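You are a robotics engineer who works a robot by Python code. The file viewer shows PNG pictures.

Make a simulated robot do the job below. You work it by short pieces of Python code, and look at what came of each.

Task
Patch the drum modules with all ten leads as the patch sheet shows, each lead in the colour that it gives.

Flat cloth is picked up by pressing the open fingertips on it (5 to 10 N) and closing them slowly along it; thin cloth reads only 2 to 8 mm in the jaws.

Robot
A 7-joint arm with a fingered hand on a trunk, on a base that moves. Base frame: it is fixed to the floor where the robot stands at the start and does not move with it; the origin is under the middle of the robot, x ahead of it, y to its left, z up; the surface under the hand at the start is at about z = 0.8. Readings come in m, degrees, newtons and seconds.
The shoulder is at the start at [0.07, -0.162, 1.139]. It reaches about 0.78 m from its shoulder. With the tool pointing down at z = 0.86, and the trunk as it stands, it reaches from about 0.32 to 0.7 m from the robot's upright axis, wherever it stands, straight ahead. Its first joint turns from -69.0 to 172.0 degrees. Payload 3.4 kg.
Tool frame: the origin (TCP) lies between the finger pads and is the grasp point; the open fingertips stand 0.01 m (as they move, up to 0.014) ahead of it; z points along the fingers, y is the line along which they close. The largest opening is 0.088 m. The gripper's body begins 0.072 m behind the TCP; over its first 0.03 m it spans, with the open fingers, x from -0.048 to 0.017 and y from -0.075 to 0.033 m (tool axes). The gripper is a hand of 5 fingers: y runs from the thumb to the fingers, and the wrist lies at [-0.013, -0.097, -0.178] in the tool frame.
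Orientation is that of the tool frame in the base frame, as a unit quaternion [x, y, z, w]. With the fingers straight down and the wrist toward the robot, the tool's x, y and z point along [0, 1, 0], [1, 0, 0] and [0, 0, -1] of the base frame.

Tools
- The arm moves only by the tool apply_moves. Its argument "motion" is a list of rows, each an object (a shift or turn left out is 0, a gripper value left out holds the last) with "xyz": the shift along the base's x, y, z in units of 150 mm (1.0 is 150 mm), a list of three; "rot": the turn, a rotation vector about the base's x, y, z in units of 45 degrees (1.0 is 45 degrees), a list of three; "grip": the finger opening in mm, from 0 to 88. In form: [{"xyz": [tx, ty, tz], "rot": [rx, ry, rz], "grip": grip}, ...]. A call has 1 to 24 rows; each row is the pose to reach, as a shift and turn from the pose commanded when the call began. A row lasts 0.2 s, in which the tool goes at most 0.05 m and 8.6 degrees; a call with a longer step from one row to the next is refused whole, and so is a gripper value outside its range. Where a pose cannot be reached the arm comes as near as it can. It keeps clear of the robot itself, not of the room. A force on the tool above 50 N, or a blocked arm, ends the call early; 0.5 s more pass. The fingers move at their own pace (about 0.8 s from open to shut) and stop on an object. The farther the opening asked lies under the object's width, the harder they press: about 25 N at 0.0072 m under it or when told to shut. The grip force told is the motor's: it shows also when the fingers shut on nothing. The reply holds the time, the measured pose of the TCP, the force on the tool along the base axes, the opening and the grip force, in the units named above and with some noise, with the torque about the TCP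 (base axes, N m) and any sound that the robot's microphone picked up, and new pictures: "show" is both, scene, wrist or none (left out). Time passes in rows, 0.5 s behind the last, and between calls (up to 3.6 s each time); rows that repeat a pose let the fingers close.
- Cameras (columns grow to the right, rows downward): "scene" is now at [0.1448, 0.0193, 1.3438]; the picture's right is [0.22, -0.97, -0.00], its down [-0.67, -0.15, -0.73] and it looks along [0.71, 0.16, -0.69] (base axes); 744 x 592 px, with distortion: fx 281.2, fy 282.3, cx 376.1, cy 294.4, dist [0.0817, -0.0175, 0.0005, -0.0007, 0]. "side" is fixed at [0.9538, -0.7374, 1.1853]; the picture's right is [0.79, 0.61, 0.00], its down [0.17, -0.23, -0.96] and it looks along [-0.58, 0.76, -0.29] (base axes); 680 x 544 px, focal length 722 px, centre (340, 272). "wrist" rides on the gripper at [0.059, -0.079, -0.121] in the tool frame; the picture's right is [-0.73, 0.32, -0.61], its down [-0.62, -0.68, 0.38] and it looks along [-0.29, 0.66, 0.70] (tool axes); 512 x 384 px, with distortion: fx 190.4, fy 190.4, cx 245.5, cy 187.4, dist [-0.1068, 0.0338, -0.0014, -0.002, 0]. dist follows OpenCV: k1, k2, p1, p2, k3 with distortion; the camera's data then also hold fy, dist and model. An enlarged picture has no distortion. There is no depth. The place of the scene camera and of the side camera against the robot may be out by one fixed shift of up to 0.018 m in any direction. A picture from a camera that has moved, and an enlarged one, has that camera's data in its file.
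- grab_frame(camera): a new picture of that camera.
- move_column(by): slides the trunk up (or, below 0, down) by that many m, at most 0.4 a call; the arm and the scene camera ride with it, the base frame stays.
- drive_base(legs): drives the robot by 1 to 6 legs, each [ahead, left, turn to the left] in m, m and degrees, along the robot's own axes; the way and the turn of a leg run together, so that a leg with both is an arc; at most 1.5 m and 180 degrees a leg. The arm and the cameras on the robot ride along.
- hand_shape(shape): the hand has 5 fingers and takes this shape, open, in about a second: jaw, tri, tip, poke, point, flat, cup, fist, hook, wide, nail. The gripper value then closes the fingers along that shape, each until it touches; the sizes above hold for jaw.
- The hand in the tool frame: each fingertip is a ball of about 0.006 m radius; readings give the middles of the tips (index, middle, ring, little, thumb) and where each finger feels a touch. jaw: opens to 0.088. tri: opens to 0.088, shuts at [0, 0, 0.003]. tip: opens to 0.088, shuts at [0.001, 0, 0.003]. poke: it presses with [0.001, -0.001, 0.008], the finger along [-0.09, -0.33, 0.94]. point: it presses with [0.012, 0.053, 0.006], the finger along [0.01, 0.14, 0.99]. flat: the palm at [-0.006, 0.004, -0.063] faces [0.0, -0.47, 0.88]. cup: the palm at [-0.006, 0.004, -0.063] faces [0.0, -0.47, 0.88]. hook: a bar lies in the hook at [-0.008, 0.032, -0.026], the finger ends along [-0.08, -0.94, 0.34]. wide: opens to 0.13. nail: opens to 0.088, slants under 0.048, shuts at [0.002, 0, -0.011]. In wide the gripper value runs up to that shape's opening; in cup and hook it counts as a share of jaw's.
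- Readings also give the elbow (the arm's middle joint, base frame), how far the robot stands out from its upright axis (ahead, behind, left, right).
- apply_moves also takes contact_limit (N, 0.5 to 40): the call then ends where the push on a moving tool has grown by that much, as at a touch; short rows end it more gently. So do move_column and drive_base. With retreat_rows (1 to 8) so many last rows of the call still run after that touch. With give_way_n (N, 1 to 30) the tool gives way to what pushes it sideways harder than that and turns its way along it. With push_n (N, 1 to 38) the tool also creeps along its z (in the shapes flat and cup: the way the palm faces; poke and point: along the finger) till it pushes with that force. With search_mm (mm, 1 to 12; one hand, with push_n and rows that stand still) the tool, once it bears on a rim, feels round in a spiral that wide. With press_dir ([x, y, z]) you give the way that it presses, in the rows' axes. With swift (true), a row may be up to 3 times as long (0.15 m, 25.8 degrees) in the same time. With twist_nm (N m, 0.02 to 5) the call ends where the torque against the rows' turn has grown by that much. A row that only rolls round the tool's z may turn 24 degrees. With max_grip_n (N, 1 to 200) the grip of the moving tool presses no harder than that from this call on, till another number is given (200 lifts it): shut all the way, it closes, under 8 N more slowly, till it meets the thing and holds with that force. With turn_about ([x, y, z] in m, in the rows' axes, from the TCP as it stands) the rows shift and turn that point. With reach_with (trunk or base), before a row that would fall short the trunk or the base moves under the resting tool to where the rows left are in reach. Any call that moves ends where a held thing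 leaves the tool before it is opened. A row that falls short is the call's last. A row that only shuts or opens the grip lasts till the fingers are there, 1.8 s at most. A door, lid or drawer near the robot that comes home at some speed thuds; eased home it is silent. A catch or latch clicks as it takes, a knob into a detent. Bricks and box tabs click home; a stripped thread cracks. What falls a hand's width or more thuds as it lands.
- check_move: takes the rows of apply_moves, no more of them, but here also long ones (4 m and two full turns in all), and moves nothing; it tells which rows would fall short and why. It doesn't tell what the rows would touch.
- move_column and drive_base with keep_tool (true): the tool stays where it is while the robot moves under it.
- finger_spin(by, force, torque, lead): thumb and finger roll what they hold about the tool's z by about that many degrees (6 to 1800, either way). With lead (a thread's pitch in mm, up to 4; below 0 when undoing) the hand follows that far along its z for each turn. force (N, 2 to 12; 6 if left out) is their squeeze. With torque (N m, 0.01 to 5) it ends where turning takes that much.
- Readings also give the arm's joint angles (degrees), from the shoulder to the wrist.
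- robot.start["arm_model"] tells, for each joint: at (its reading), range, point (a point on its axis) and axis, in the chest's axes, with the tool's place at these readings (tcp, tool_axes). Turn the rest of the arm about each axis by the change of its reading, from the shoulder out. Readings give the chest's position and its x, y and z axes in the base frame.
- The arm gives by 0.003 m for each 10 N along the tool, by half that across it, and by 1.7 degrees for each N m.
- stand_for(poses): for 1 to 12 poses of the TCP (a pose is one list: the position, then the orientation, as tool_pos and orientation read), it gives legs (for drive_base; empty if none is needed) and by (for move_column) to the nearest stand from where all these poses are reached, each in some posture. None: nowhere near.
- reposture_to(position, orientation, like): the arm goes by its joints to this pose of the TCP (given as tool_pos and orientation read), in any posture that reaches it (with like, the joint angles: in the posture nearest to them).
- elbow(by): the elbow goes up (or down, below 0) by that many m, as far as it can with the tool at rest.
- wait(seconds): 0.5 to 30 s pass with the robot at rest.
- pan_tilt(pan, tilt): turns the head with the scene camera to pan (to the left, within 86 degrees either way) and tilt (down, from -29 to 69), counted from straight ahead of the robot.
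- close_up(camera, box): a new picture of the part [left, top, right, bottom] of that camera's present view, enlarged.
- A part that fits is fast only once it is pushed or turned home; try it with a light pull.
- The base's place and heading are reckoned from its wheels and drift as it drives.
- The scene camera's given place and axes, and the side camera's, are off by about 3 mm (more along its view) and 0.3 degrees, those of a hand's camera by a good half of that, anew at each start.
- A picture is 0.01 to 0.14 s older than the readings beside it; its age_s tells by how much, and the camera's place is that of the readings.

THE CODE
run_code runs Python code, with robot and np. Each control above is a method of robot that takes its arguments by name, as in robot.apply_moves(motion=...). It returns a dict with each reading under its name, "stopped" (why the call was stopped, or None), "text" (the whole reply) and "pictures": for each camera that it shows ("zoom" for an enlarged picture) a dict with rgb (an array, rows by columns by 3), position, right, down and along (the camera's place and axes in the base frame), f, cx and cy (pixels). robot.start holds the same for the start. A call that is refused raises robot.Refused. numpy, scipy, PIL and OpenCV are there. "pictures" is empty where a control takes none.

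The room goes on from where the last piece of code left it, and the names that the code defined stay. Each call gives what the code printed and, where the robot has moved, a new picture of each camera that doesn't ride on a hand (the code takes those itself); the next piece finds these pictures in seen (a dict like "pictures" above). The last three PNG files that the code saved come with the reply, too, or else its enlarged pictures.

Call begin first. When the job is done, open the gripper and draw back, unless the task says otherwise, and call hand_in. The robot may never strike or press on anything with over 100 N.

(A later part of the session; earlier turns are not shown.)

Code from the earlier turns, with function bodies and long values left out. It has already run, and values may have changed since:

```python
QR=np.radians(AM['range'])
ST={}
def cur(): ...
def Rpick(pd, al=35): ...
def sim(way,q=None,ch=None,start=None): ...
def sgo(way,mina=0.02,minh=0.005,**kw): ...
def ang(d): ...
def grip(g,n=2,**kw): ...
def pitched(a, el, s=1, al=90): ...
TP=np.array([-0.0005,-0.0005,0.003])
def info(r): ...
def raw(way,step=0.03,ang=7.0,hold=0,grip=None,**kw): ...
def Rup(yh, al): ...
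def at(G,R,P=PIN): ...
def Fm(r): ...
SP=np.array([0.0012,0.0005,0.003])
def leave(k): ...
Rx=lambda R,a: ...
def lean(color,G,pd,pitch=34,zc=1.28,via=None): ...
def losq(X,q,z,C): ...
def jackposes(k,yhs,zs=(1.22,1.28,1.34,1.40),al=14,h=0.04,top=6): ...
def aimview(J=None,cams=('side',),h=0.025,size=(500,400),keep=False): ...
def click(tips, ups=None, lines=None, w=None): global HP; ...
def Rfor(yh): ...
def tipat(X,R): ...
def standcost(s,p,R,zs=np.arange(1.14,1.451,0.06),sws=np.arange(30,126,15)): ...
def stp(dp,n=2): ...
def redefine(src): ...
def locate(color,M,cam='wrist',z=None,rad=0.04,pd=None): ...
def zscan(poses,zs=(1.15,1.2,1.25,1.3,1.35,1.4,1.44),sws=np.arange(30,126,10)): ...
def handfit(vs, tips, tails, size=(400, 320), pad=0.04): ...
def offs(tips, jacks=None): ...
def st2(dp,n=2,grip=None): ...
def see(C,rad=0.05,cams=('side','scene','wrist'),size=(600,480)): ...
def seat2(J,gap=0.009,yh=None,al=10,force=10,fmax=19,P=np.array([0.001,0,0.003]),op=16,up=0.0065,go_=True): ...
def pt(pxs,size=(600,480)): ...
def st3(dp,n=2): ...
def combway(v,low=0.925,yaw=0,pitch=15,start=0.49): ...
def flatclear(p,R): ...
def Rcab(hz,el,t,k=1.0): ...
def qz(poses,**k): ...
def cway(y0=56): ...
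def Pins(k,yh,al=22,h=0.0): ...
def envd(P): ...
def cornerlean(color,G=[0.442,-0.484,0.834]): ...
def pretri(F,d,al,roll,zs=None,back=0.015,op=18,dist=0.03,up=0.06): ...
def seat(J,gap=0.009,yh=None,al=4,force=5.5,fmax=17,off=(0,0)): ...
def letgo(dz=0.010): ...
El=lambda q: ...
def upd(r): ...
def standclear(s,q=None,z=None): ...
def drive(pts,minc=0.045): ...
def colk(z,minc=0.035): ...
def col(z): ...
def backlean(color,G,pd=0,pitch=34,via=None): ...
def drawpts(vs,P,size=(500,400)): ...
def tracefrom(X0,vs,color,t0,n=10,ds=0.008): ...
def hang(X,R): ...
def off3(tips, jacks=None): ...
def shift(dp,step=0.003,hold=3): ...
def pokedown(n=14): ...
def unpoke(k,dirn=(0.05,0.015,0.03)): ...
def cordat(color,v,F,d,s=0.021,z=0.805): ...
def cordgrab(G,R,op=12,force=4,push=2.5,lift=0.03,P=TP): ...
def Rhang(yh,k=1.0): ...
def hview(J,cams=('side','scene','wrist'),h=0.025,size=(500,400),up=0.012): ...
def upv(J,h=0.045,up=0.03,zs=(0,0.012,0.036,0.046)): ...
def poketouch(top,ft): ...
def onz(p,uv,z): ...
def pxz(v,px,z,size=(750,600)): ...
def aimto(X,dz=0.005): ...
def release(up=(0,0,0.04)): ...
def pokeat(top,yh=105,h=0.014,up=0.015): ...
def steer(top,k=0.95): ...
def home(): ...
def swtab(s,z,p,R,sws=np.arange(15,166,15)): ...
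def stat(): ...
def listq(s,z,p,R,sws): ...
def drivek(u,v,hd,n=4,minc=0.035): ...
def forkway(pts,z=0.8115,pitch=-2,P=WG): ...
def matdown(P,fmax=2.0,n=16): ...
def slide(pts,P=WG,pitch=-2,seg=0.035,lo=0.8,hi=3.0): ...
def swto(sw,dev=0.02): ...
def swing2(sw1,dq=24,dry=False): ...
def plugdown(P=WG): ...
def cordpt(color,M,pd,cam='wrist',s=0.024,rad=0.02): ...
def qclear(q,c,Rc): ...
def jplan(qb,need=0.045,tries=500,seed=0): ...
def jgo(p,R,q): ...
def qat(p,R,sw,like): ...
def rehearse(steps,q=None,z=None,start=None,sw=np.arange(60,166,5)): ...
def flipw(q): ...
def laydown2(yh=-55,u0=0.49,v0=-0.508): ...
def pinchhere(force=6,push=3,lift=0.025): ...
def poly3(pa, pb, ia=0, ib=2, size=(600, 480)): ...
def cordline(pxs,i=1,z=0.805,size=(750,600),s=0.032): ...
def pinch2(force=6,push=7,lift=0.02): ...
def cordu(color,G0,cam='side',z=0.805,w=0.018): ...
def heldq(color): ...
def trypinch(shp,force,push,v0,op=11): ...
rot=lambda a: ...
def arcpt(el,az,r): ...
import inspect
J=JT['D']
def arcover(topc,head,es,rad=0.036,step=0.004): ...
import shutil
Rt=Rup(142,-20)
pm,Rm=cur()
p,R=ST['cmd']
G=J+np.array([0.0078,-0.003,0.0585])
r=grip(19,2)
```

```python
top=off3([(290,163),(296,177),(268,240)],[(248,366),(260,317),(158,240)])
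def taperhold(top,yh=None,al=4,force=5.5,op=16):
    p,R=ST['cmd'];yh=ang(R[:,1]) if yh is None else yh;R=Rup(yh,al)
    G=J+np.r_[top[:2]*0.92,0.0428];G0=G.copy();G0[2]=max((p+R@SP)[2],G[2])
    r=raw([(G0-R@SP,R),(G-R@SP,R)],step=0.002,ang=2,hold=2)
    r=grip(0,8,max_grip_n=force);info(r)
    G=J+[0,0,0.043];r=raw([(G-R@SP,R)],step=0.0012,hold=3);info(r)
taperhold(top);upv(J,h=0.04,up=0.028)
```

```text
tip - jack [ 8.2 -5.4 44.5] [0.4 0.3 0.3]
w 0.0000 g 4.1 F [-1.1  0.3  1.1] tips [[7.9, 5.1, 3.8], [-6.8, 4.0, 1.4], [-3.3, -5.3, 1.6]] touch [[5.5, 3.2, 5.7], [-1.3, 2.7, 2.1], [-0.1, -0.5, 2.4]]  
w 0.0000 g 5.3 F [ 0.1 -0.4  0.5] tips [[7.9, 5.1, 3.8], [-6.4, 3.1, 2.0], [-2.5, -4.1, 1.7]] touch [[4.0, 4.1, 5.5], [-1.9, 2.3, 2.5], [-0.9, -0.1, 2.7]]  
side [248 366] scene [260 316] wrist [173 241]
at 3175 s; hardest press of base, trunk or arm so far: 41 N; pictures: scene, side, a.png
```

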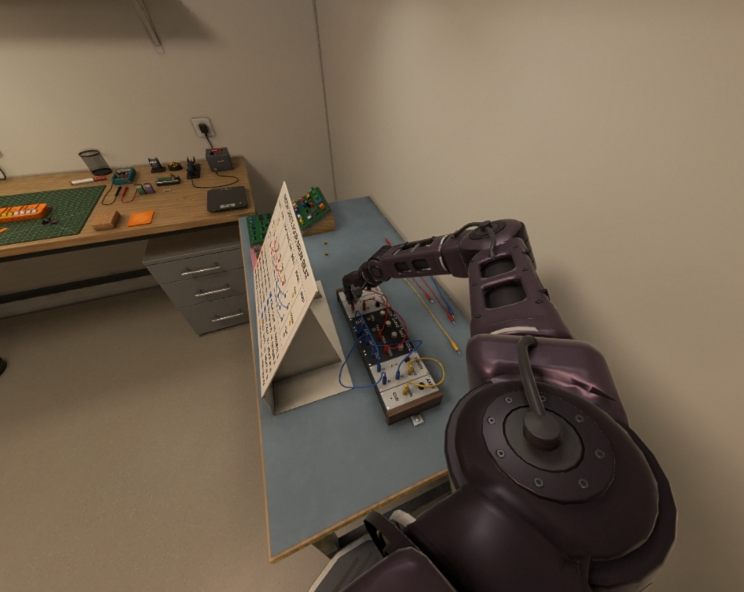

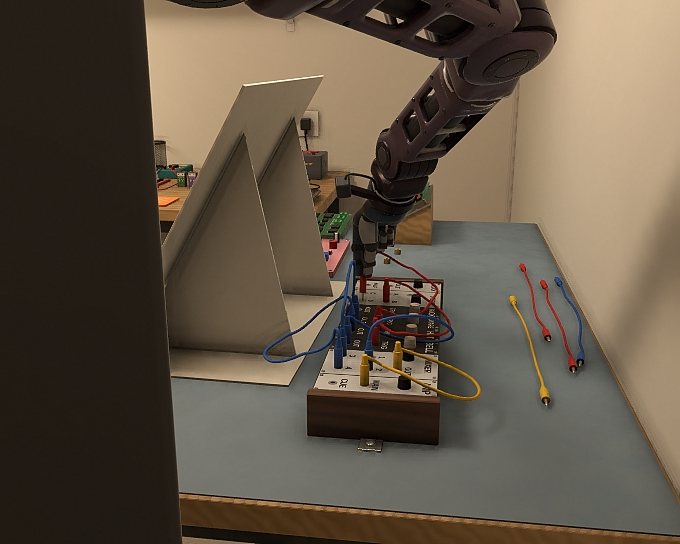

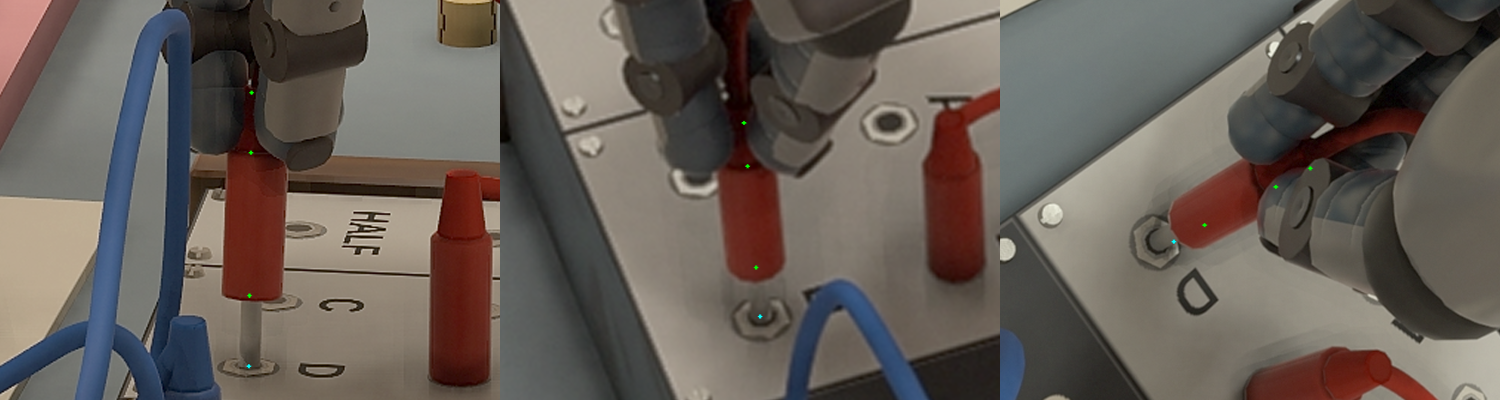

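```python
def pushhome(fmax=17,n=15):
    p,R=ST['cmd'];snap=False
    for i in range(n):
        p=p-[0,0,0.0018];r=raw([(p,R)],step=0.0009,hold=2);f=Fm(r);pm,Rm=cur();h=(pm+Rm@SP-J)[2];t=r.get('touch') or [None]*5
        print('h %.1f F'%(h*1e3),f.round(1),r.get('heard') or '',end=' | ')
        if r.get('heard'): snap=True
        if snap and f[2]>5 or f[2]>fmax or h<0.022: break
        if np.hypot(f[0],f[1])>3.3 or (i>1 and t[4] is None): print('SLIP?');break
    print();info(r);return snap
shift([-0.0007,-0.0014,0],step=0.001,hold=1)
print(pushhome());upv(J,h=0.04,up=0.028)
```

```text
h 42.2 F [ 0.1 -0.1  1.6]  | h 40.2 F [0.2 0.5 3.3]  | h 39.3 F [-0.3  0.1  4.1]  | h 37.2 F [ 0.4 -0.6  4.4]  | h 37.4 F [ 0.3 -0.7  6. ]  | h 35.6 F [-0.  -1.2  7.1]  | h 35.2 F [ 1.1 -1.7 10.7]  | h 33.2 F [ 0.  -2.1 13.6]  | h 33.0 F [ 0.5 -1.4 15.5]  | h 33.6 F [ 0.3 -1.5 17.1]  | 
w 0.0000 g 6.1 F [ 1.  -1.3 17.2] tips [[7.4, 5.1, 4.1], [-6.6, 1.3, 1.1], [-2.5, -4.1, 1.7]] touch [[4.6, 3.4, 4.6], [-4.4, 1.5, 5.4], [-2.0, -1.0, 3.7]]  
False
side [248 366] scene [260 317] wrist [170 244]
at 3187 s; hardest press of base, trunk or arm so far: 41 N; pictures: scene, side, a.png
```

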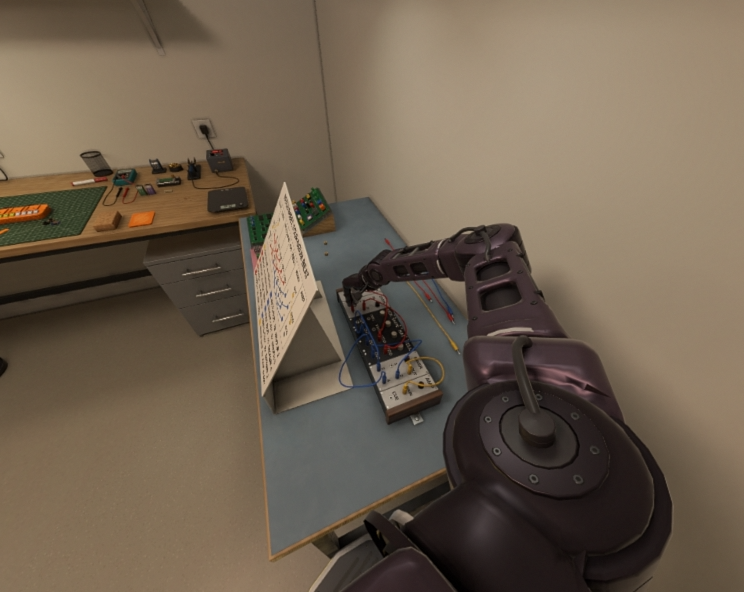

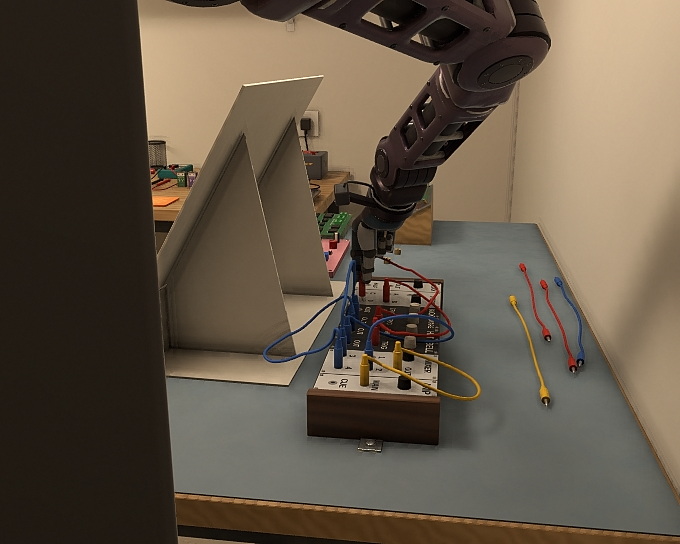

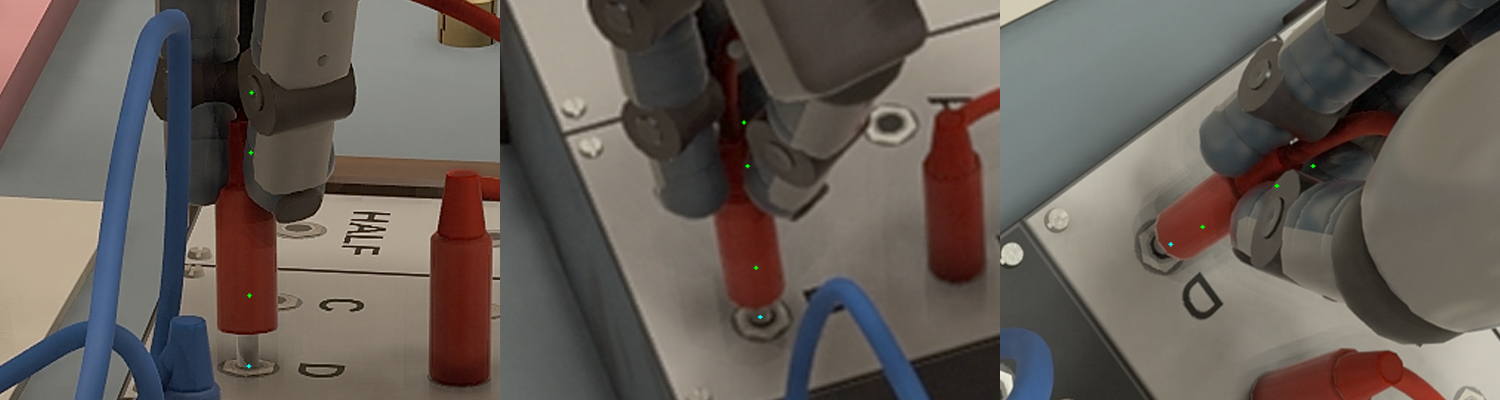

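```python
b=off3([(245,186),(240,200),(236,190)],[(248,366),(261,322),(158,248)])
r=shift([0,0,0.005],step=0.001,hold=1);print(Fm(r))
r=shift([0.0012,-0.0024,0],step=0.001,hold=3);print(Fm(r))
print(pushhome());upv(J,h=0.04,up=0.028)
```

```text
tip - jack [-1.6  0.1 30. ] [0.8 0.2 0.6]
[-0.1903 -1.6694  8.0949]
[-0.4417  0.0082  8.1598]
h 33.2 F [-0.3 -0.7  9.7]  | h 30.9 F [-0.3 -0.2  7.7]  | h 29.1 F [-0.5 -0.2  6.8] snap | 
w 0.0000 g 5.7 F [-0.7 -0.   7.2] tips [[7.4, 5.1, 4.1], [-7.0, 2.9, 1.2], [-2.5, -4.1, 1.7]] touch [[5.1, 3.7, 5.4], [-3.7, 2.7, 6.0], [-1.3, 0.9, 3.5]]  
True
side [248 366] scene [260 316] wrist [168 245]
at 3193 s; hardest press of base, trunk or arm so far: 41 N; pictures: scene, side, a.png
```

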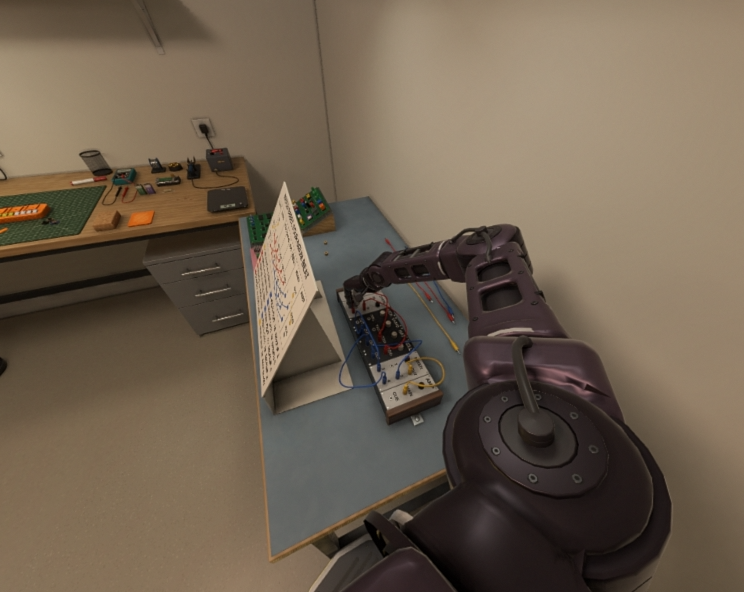

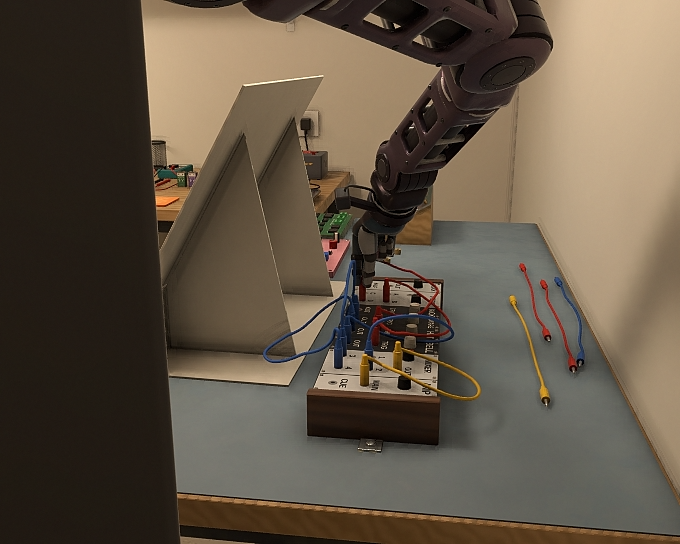

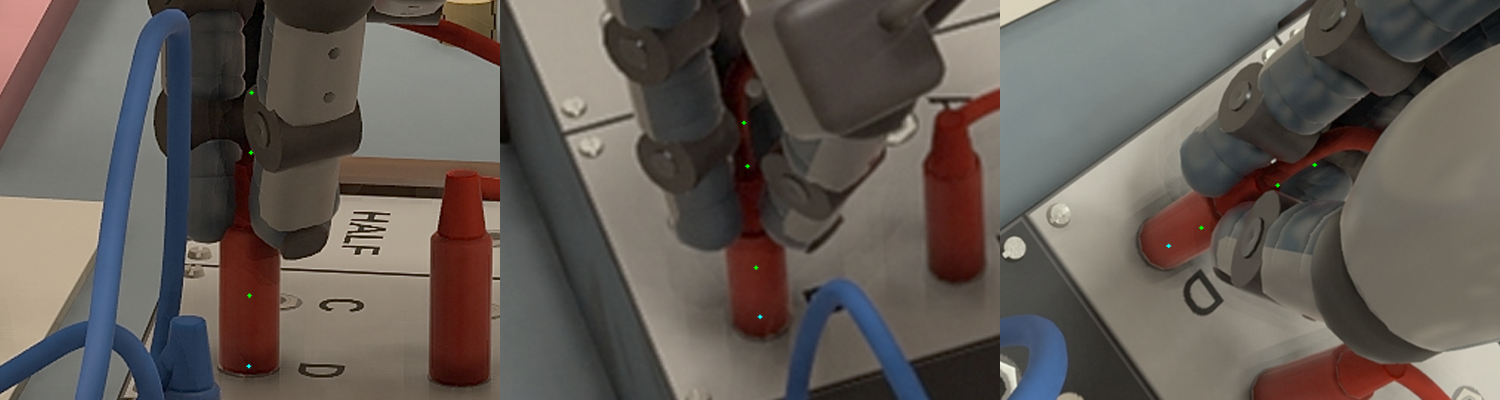

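```python
r=shift([0,0,-0.0015],step=0.001,hold=2);print(Fm(r))
leave('D');p,R=ST['cmd'];w=[(p+[0.0,0,0.04],R),(p+[0.03,0.0,0.09],R)];print(sim(w));sgo(w,step=0.01,hold=1,contact_limit=4);stat()
see((0.50,-0.17,0.85),0.2,cams=('side','scene'),size=(900,720))
```

```text
[ 0.5023 -0.7531 10.5181]
w 0.0156 g 0.0 F [ 0.6 -0.2  0.4] tips [[7.5, 13.5, 2.7], [-7.1, 13.2, 4.0], [-0.7, -14.4, 2.5]] touch [None, None, None]  
w 0.0156 g 0.1 F [ 0.5 -0.2  0.4] tips [[7.5, 13.5, 2.7], [-7.1, 13.2, 4.0], [-0.7, -14.4, 2.5]] touch [None, None, None]  
{'q': array([  83.,   77., -100.,   81.,   89.,  -36.,   10.]), 'arm': 0.091, 'hand': 0.093, 'marg': 44, 'err': 0.0, 'jump': 4, 'sw': 103}
t=3204 tcp [ 0.3964 -0.1393  0.9957] F [ 0.3 -0.2 -0.1] w 0.0156 g 0.0 elb [ 0.551 -0.451  1.248] q [81, 76, -98, 81, 88, -37, 10] 
z 1.267 sw 102 clear [0.092 0.104] [81, 76, -98, 81, 88, -37, 10] [ 0.396 -0.139  0.996]
at 3204 s; hardest press of base, trunk or arm so far: 41 N; pictures: scene, side, a.png
```

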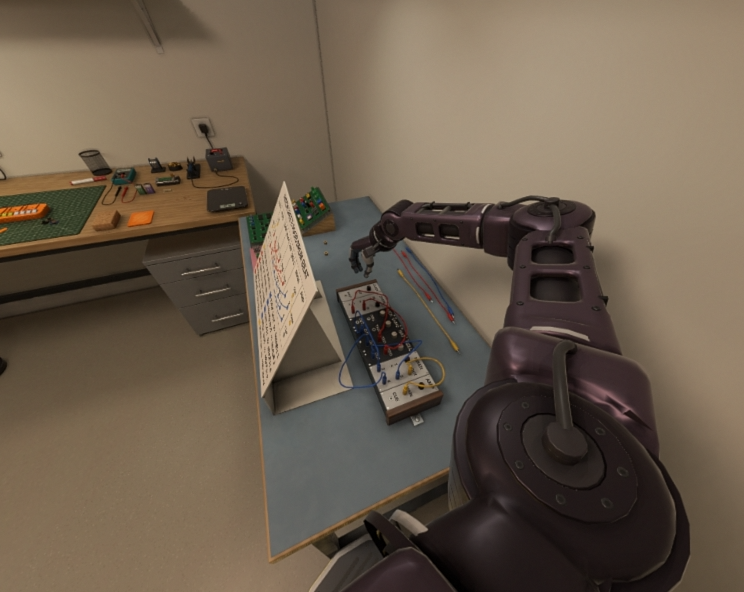

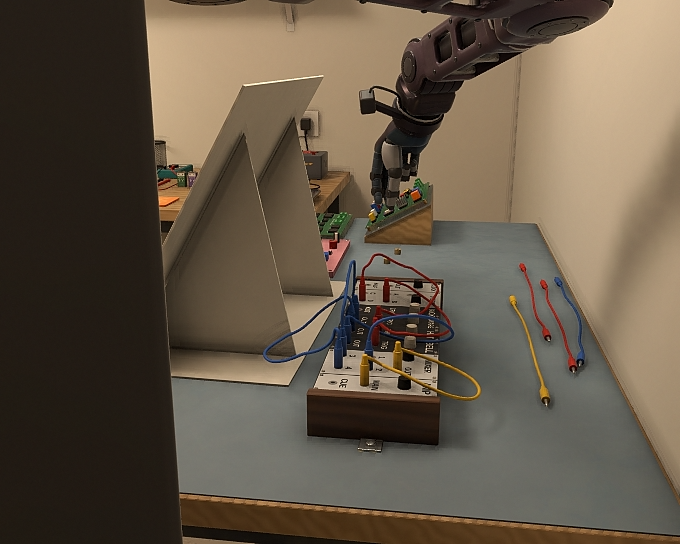

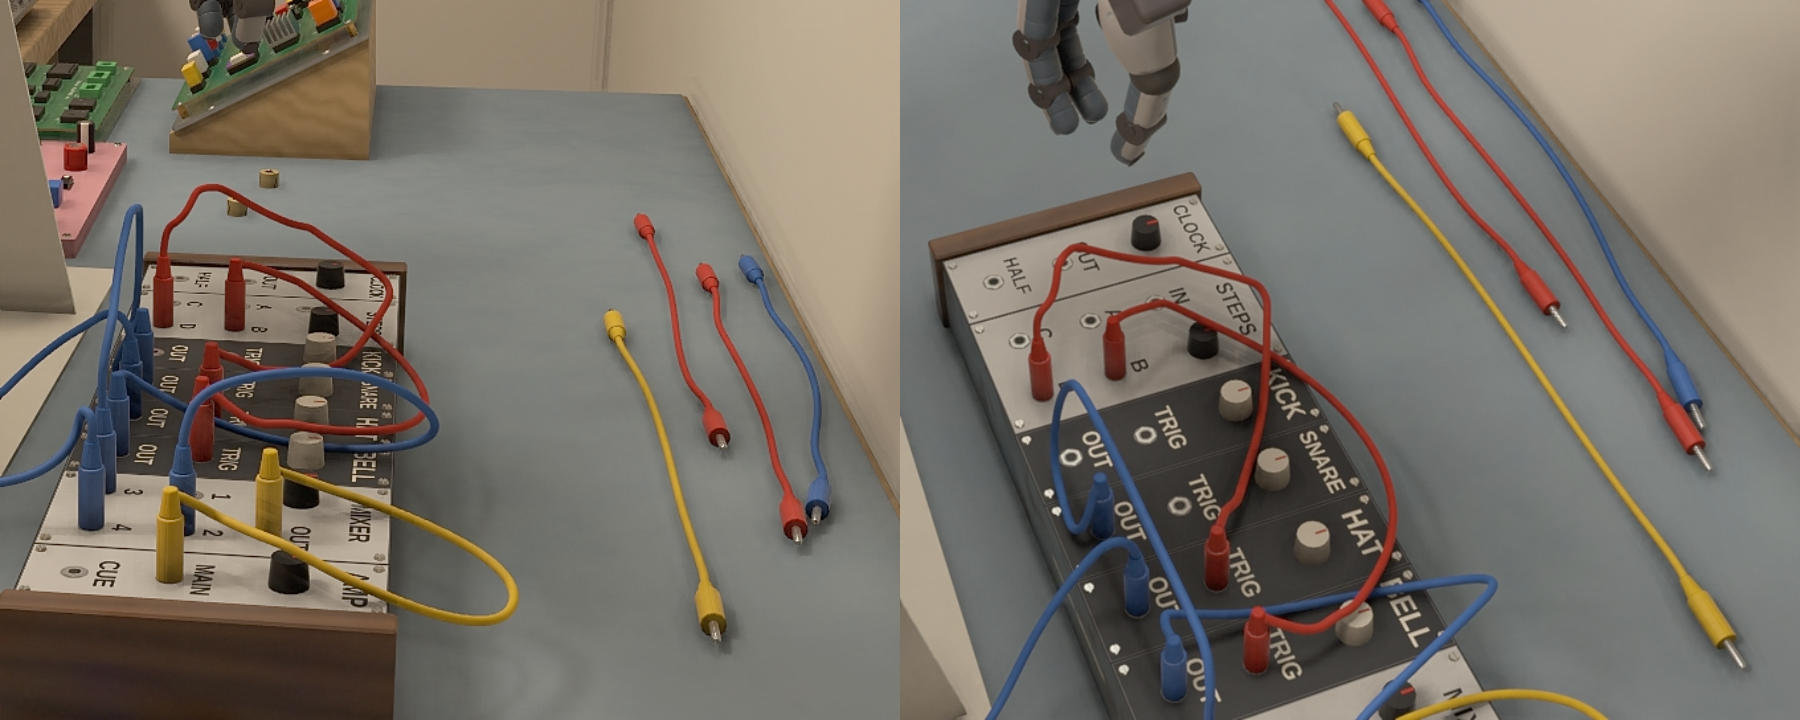

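```python
import linecache
ks=sorted([k for k in linecache.cache if k.startswith('code') and k[4:].isdigit()],key=lambda k:int(k[4:]));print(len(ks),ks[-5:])
out=[]
for k in ks:
    n=int(k[4:])
    if 505<=n<=552:
        e=linecache.cache[k];src=''.join(e[2]) if len(e)>2 else ''
        out.append('#### %s\n%s'%(k,src))
s='\n'.join(out);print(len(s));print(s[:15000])
```

```text
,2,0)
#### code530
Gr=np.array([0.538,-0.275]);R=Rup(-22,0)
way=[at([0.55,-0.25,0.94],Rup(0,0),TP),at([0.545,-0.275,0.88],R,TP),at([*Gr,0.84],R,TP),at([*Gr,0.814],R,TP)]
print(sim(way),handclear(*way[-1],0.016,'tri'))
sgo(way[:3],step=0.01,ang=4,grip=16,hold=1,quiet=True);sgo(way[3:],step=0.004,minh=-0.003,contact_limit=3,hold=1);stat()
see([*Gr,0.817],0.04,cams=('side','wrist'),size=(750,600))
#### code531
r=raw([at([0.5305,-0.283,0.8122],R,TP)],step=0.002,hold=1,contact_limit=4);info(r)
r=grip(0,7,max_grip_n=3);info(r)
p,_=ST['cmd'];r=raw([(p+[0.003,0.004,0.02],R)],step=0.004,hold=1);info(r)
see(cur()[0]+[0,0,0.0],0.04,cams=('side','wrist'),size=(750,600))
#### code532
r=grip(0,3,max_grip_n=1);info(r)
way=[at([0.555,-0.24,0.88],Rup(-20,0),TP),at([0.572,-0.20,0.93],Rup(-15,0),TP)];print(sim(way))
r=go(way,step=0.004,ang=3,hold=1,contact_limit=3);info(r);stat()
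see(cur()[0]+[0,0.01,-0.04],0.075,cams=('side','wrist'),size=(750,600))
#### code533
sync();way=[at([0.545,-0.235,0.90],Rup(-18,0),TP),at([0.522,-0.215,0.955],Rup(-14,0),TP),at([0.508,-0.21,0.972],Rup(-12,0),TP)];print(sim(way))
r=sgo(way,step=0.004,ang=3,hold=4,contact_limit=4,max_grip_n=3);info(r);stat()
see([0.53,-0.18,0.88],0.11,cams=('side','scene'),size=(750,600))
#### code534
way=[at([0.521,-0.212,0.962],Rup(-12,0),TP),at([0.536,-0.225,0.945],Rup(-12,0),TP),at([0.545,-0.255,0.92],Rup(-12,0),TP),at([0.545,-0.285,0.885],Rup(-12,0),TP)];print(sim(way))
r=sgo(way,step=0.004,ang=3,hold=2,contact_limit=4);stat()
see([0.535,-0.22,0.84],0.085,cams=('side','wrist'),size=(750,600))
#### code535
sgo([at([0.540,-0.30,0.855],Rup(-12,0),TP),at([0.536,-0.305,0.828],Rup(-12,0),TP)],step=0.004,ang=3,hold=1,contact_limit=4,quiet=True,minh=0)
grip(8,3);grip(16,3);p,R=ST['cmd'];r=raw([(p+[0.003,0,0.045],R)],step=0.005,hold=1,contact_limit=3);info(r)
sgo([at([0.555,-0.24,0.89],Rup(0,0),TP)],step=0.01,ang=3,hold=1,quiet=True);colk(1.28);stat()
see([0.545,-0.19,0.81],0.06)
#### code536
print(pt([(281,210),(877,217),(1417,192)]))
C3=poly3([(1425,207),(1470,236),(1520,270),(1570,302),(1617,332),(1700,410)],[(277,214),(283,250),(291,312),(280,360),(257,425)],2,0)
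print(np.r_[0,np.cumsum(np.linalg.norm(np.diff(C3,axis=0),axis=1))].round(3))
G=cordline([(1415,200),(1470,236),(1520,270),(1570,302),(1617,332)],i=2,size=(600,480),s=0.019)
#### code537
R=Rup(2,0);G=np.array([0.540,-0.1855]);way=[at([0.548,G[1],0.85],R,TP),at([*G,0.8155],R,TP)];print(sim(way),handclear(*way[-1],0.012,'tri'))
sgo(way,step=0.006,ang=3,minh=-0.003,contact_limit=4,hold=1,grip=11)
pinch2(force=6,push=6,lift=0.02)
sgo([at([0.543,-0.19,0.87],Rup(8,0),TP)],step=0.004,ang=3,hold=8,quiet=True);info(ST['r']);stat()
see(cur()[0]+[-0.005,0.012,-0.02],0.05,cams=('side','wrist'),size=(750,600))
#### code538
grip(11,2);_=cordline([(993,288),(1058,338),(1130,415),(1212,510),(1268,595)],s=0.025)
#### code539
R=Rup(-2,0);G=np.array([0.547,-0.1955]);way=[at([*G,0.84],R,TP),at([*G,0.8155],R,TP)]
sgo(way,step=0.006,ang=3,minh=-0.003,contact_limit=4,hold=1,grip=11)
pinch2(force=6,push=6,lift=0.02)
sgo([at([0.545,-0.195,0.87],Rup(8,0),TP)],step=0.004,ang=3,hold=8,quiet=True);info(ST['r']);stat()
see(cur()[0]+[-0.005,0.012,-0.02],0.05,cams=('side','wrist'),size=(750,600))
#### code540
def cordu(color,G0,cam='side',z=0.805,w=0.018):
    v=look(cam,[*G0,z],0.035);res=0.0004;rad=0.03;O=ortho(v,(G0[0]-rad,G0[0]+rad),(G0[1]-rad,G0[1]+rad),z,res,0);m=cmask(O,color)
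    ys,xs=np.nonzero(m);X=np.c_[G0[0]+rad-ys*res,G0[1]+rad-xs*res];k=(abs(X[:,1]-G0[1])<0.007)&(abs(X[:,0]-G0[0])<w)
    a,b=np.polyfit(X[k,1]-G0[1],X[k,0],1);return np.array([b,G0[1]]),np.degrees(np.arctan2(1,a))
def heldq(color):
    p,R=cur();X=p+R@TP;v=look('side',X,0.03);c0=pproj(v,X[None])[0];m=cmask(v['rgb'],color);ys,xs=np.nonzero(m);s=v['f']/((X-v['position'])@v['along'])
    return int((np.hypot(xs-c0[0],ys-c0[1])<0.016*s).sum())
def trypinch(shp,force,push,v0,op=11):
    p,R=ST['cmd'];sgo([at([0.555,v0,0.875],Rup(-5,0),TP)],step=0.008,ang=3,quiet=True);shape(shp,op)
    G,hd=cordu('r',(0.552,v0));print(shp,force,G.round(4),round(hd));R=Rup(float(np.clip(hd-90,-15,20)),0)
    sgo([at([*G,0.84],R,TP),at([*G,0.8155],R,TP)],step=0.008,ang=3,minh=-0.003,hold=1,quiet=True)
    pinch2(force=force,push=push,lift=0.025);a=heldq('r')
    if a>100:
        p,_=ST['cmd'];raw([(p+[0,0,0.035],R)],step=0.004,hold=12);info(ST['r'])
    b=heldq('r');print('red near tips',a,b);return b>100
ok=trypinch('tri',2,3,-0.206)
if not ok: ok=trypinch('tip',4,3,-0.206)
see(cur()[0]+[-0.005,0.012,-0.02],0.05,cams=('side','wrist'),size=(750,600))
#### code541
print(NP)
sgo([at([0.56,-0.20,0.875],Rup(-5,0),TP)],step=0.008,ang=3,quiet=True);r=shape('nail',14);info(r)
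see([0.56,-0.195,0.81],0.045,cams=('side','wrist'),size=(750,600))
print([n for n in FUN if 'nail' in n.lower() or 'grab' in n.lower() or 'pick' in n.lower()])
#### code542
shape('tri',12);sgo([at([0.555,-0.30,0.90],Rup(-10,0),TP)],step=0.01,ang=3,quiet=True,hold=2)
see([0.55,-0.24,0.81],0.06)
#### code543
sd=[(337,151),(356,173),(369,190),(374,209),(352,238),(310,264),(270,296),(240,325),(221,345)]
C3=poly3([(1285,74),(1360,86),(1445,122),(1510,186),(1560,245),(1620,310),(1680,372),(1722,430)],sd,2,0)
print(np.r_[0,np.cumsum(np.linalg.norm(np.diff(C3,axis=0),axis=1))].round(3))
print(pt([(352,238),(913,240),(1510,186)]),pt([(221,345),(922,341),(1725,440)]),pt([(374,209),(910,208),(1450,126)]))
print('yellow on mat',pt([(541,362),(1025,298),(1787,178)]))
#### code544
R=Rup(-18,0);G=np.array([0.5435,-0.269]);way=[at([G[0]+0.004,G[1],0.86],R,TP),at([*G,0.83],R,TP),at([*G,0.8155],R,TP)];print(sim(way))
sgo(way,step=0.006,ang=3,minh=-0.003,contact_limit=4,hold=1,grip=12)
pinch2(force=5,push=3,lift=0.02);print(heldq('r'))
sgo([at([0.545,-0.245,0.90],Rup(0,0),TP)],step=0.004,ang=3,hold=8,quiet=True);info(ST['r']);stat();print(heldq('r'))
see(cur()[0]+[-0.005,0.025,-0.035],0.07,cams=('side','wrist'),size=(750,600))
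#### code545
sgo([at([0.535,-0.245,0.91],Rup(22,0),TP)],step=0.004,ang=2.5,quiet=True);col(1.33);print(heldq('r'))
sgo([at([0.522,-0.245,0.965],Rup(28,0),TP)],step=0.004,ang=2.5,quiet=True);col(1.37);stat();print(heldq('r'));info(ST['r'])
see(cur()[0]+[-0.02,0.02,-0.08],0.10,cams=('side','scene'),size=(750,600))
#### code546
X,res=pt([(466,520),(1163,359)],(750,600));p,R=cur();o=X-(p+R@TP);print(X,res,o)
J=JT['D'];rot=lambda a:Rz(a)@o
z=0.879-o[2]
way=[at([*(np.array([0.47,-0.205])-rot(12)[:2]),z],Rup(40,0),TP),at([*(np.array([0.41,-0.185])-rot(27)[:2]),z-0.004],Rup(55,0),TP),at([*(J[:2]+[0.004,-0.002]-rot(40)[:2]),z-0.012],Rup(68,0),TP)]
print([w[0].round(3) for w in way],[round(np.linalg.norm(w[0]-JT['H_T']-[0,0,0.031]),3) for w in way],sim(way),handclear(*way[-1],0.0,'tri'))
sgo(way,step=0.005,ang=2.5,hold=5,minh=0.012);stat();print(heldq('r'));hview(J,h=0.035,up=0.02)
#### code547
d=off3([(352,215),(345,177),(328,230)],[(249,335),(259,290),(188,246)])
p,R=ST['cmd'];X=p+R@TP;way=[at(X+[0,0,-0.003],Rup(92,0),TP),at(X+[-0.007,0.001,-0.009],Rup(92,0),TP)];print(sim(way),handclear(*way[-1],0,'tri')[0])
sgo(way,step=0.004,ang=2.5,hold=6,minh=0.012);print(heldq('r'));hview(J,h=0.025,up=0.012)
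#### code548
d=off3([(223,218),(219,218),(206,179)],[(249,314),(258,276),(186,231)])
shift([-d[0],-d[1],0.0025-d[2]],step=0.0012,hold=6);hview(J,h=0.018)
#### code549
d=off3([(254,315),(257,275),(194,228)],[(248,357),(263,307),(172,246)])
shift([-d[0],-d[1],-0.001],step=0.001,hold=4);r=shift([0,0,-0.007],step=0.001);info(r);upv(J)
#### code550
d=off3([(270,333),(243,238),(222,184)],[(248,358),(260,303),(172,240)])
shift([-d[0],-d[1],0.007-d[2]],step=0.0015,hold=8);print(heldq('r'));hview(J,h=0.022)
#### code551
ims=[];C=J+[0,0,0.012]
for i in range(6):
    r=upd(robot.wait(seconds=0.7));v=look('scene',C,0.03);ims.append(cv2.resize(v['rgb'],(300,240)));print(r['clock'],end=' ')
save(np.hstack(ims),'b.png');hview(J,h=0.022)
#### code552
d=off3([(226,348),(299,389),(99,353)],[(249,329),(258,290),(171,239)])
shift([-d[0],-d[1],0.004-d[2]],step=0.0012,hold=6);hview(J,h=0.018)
at 3204 s; hardest press of base, trunk or arm so far: 41 N; pictures: none, as the robot has not moved
```

```python
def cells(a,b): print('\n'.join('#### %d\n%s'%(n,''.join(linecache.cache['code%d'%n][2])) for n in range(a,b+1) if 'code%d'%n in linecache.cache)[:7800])
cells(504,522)
```

```text
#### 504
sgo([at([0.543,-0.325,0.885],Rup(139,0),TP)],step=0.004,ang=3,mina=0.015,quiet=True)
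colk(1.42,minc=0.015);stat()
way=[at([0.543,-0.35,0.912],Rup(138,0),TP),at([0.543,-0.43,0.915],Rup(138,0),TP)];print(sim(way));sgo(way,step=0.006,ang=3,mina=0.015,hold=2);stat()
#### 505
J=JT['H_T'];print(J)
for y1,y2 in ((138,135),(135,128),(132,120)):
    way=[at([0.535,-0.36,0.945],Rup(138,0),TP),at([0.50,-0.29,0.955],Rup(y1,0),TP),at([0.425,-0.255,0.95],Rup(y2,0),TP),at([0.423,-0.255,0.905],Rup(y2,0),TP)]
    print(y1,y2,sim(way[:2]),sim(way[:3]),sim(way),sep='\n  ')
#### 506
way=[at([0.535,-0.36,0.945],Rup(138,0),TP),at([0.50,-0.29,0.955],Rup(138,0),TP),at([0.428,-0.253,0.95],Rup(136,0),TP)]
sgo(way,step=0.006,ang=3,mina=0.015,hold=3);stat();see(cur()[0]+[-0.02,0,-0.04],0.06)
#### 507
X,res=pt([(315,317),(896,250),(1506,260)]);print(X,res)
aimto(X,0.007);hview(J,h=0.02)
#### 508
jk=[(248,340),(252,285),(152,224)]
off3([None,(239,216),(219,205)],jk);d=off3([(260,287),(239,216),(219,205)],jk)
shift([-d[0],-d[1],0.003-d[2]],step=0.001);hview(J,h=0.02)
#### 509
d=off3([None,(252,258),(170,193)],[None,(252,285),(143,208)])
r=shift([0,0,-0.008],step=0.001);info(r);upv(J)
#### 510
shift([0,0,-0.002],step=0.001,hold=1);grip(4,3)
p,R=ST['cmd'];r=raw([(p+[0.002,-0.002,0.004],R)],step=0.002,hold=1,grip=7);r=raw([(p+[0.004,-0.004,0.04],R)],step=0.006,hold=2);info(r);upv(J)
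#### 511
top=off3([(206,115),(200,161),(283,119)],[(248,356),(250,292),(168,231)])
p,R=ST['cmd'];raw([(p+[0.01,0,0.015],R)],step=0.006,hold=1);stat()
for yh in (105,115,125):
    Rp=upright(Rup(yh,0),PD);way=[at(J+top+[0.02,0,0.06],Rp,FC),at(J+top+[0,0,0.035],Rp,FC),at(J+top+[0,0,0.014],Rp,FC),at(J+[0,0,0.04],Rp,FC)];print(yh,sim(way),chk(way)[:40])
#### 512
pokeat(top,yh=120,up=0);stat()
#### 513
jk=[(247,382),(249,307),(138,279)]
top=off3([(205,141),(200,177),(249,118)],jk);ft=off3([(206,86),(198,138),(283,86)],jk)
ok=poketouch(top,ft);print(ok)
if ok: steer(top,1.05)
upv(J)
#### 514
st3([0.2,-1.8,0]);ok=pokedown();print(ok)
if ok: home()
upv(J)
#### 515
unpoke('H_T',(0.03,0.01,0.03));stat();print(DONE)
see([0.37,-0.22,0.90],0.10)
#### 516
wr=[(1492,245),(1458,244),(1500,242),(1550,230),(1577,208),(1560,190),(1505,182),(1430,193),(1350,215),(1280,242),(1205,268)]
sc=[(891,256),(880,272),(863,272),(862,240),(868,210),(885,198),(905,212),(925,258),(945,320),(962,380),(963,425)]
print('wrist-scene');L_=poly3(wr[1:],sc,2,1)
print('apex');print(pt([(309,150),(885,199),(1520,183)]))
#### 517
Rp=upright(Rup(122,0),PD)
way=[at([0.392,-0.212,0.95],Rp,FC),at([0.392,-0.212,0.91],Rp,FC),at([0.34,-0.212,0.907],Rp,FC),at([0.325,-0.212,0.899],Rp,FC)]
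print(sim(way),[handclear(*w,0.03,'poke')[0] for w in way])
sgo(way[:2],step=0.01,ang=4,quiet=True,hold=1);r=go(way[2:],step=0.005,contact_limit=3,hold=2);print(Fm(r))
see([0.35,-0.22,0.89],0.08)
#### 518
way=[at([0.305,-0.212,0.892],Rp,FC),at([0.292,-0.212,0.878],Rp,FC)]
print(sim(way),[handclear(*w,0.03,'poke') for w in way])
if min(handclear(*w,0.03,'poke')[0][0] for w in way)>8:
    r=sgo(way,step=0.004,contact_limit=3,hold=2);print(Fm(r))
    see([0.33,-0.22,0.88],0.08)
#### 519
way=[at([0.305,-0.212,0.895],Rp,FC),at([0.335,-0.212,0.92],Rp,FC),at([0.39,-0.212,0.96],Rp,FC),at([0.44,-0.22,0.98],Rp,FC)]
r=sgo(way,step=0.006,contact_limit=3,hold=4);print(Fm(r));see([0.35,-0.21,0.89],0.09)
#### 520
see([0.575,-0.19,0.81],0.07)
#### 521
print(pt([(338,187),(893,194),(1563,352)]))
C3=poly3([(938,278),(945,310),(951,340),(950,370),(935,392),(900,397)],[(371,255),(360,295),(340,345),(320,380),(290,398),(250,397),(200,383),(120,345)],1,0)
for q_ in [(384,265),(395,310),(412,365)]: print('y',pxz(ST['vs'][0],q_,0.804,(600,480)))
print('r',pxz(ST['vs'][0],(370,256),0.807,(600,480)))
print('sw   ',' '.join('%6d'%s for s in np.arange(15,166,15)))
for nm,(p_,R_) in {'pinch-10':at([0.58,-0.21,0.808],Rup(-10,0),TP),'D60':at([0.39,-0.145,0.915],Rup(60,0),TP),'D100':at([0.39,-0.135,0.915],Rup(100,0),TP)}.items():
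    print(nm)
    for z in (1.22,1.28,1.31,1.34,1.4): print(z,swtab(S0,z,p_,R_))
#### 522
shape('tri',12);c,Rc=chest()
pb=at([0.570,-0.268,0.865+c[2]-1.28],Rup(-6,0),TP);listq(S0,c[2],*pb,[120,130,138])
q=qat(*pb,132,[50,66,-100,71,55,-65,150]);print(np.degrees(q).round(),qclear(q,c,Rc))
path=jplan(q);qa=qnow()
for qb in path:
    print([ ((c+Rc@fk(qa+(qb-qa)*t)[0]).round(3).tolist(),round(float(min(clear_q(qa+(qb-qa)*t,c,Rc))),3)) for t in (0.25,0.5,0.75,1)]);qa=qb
at 3204 s; hardest press of base, trunk or arm so far: 41 N; pictures: none, as the robot has not moved
```

```python
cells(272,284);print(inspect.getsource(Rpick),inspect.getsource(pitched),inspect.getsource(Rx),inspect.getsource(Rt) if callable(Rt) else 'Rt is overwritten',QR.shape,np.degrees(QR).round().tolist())
```

```text
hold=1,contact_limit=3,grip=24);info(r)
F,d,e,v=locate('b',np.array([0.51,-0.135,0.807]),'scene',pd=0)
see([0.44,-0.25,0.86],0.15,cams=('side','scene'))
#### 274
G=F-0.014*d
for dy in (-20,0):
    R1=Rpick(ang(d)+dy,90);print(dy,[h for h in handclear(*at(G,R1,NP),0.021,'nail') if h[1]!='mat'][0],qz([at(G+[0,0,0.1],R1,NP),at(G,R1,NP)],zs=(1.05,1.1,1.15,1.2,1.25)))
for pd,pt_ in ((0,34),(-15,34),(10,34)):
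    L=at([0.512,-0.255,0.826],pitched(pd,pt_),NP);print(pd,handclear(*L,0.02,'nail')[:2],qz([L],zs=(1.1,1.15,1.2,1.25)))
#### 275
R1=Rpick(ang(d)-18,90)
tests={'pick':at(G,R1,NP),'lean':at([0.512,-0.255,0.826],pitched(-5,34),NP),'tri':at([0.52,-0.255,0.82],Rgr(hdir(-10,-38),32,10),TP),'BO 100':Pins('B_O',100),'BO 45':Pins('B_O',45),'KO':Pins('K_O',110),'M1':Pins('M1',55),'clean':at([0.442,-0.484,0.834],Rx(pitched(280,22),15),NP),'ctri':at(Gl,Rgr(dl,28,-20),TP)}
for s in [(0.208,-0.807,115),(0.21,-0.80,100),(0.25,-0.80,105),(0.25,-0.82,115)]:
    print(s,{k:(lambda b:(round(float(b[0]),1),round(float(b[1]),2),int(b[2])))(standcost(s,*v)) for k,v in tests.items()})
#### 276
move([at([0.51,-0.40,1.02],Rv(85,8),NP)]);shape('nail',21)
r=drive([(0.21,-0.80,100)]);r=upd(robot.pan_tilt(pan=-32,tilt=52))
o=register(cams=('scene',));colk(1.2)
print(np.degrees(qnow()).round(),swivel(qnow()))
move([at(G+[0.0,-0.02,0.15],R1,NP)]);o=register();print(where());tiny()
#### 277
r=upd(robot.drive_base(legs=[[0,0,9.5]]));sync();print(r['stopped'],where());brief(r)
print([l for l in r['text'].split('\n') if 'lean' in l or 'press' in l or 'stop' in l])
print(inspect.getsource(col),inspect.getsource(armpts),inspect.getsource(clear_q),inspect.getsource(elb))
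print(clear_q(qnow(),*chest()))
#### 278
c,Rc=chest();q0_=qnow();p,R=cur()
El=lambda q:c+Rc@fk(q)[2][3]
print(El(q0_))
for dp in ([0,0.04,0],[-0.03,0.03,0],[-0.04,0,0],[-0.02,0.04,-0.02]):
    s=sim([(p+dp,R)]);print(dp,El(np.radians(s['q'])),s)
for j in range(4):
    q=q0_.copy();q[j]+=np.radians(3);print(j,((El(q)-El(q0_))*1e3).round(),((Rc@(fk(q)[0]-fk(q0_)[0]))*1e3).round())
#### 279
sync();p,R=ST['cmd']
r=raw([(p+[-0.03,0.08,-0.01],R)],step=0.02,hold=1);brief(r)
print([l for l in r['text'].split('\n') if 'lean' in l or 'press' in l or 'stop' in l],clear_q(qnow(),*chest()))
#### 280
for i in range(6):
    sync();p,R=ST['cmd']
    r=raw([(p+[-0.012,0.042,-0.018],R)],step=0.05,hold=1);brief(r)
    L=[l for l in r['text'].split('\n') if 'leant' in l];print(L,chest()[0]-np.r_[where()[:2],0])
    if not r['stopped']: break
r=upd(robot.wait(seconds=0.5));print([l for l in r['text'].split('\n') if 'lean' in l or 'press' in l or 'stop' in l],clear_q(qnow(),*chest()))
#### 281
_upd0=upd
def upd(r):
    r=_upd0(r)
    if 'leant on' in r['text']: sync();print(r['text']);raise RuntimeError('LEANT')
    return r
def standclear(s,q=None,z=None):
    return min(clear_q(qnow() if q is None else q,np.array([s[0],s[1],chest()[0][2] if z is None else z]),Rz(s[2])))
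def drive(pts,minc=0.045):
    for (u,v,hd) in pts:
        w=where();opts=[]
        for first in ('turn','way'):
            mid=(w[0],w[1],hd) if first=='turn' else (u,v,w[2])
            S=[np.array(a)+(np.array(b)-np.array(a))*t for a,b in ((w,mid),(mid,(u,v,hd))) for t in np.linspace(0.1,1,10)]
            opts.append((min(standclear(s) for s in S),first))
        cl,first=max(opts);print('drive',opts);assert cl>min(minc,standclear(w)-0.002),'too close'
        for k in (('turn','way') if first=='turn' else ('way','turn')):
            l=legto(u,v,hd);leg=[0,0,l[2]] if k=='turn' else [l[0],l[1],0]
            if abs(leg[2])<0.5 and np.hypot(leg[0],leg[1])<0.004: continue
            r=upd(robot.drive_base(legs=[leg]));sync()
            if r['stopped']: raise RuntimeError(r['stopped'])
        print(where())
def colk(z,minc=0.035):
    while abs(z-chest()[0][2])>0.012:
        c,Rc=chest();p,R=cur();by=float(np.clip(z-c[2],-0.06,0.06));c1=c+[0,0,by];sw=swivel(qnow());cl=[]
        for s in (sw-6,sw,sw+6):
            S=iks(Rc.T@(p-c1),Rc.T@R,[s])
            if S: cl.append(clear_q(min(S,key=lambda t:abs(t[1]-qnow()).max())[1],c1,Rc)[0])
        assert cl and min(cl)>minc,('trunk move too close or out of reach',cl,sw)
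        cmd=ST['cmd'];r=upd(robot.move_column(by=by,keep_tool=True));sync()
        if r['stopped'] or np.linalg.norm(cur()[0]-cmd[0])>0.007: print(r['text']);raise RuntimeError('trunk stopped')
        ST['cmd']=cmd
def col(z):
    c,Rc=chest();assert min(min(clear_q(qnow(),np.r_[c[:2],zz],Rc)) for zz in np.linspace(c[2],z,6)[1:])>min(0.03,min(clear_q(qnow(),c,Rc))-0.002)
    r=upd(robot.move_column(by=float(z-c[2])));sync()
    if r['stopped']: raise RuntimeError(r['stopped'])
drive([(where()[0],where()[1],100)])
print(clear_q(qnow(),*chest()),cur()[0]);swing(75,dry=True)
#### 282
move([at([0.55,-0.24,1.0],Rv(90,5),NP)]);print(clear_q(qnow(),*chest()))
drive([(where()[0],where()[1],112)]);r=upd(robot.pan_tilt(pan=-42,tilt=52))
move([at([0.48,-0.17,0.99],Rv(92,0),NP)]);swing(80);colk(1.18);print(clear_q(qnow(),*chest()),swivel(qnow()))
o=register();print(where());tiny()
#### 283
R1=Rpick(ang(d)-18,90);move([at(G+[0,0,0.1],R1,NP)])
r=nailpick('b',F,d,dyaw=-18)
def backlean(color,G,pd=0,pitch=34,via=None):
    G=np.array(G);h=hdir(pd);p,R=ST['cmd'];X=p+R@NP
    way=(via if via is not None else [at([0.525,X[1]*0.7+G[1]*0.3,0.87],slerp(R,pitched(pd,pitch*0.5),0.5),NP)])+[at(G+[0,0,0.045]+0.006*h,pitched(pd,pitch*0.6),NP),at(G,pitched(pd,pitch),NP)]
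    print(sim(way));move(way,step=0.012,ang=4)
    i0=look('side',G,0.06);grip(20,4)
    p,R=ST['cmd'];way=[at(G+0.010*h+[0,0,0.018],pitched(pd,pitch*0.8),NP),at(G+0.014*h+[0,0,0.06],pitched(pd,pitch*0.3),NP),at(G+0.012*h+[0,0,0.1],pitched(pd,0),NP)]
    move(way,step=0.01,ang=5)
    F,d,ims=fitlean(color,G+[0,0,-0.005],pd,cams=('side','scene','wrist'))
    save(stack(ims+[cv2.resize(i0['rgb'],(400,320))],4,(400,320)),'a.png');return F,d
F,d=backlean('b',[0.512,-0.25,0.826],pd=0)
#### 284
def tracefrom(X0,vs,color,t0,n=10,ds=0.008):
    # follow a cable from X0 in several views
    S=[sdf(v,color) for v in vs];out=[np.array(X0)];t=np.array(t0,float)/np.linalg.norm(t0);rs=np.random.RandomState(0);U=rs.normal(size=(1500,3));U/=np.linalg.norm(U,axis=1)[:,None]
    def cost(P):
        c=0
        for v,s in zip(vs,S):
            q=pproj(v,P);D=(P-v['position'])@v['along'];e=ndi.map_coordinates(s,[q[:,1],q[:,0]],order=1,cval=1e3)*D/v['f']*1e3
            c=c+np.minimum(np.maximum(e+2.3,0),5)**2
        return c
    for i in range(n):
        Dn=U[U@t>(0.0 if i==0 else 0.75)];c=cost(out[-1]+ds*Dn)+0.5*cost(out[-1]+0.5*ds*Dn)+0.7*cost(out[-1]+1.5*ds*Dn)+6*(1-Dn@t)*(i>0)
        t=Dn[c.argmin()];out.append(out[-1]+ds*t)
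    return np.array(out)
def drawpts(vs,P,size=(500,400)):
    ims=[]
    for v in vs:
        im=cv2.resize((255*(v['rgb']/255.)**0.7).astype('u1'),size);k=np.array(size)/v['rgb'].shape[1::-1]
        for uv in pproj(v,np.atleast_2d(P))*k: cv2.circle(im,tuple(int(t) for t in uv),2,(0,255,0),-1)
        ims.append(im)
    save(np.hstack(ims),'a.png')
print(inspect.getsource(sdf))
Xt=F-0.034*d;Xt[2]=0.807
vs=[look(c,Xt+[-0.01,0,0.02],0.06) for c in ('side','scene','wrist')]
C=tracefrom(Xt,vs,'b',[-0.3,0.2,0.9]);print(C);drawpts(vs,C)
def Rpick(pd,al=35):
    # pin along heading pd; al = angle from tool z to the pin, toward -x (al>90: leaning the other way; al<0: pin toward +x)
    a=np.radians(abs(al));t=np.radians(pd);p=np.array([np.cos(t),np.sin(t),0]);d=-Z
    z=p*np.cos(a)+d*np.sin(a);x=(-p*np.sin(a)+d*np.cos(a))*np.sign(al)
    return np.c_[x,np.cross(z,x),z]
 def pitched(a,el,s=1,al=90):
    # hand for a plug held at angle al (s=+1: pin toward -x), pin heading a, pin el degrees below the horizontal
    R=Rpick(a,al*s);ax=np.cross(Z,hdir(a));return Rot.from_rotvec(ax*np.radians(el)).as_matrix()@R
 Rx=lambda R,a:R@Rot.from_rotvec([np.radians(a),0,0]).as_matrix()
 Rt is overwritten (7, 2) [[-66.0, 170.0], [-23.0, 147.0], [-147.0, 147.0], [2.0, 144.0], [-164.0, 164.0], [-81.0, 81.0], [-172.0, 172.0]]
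at 3204 s; hardest press of base, trunk or arm so far: 41 N; pictures: none, as the robot has not moved
```

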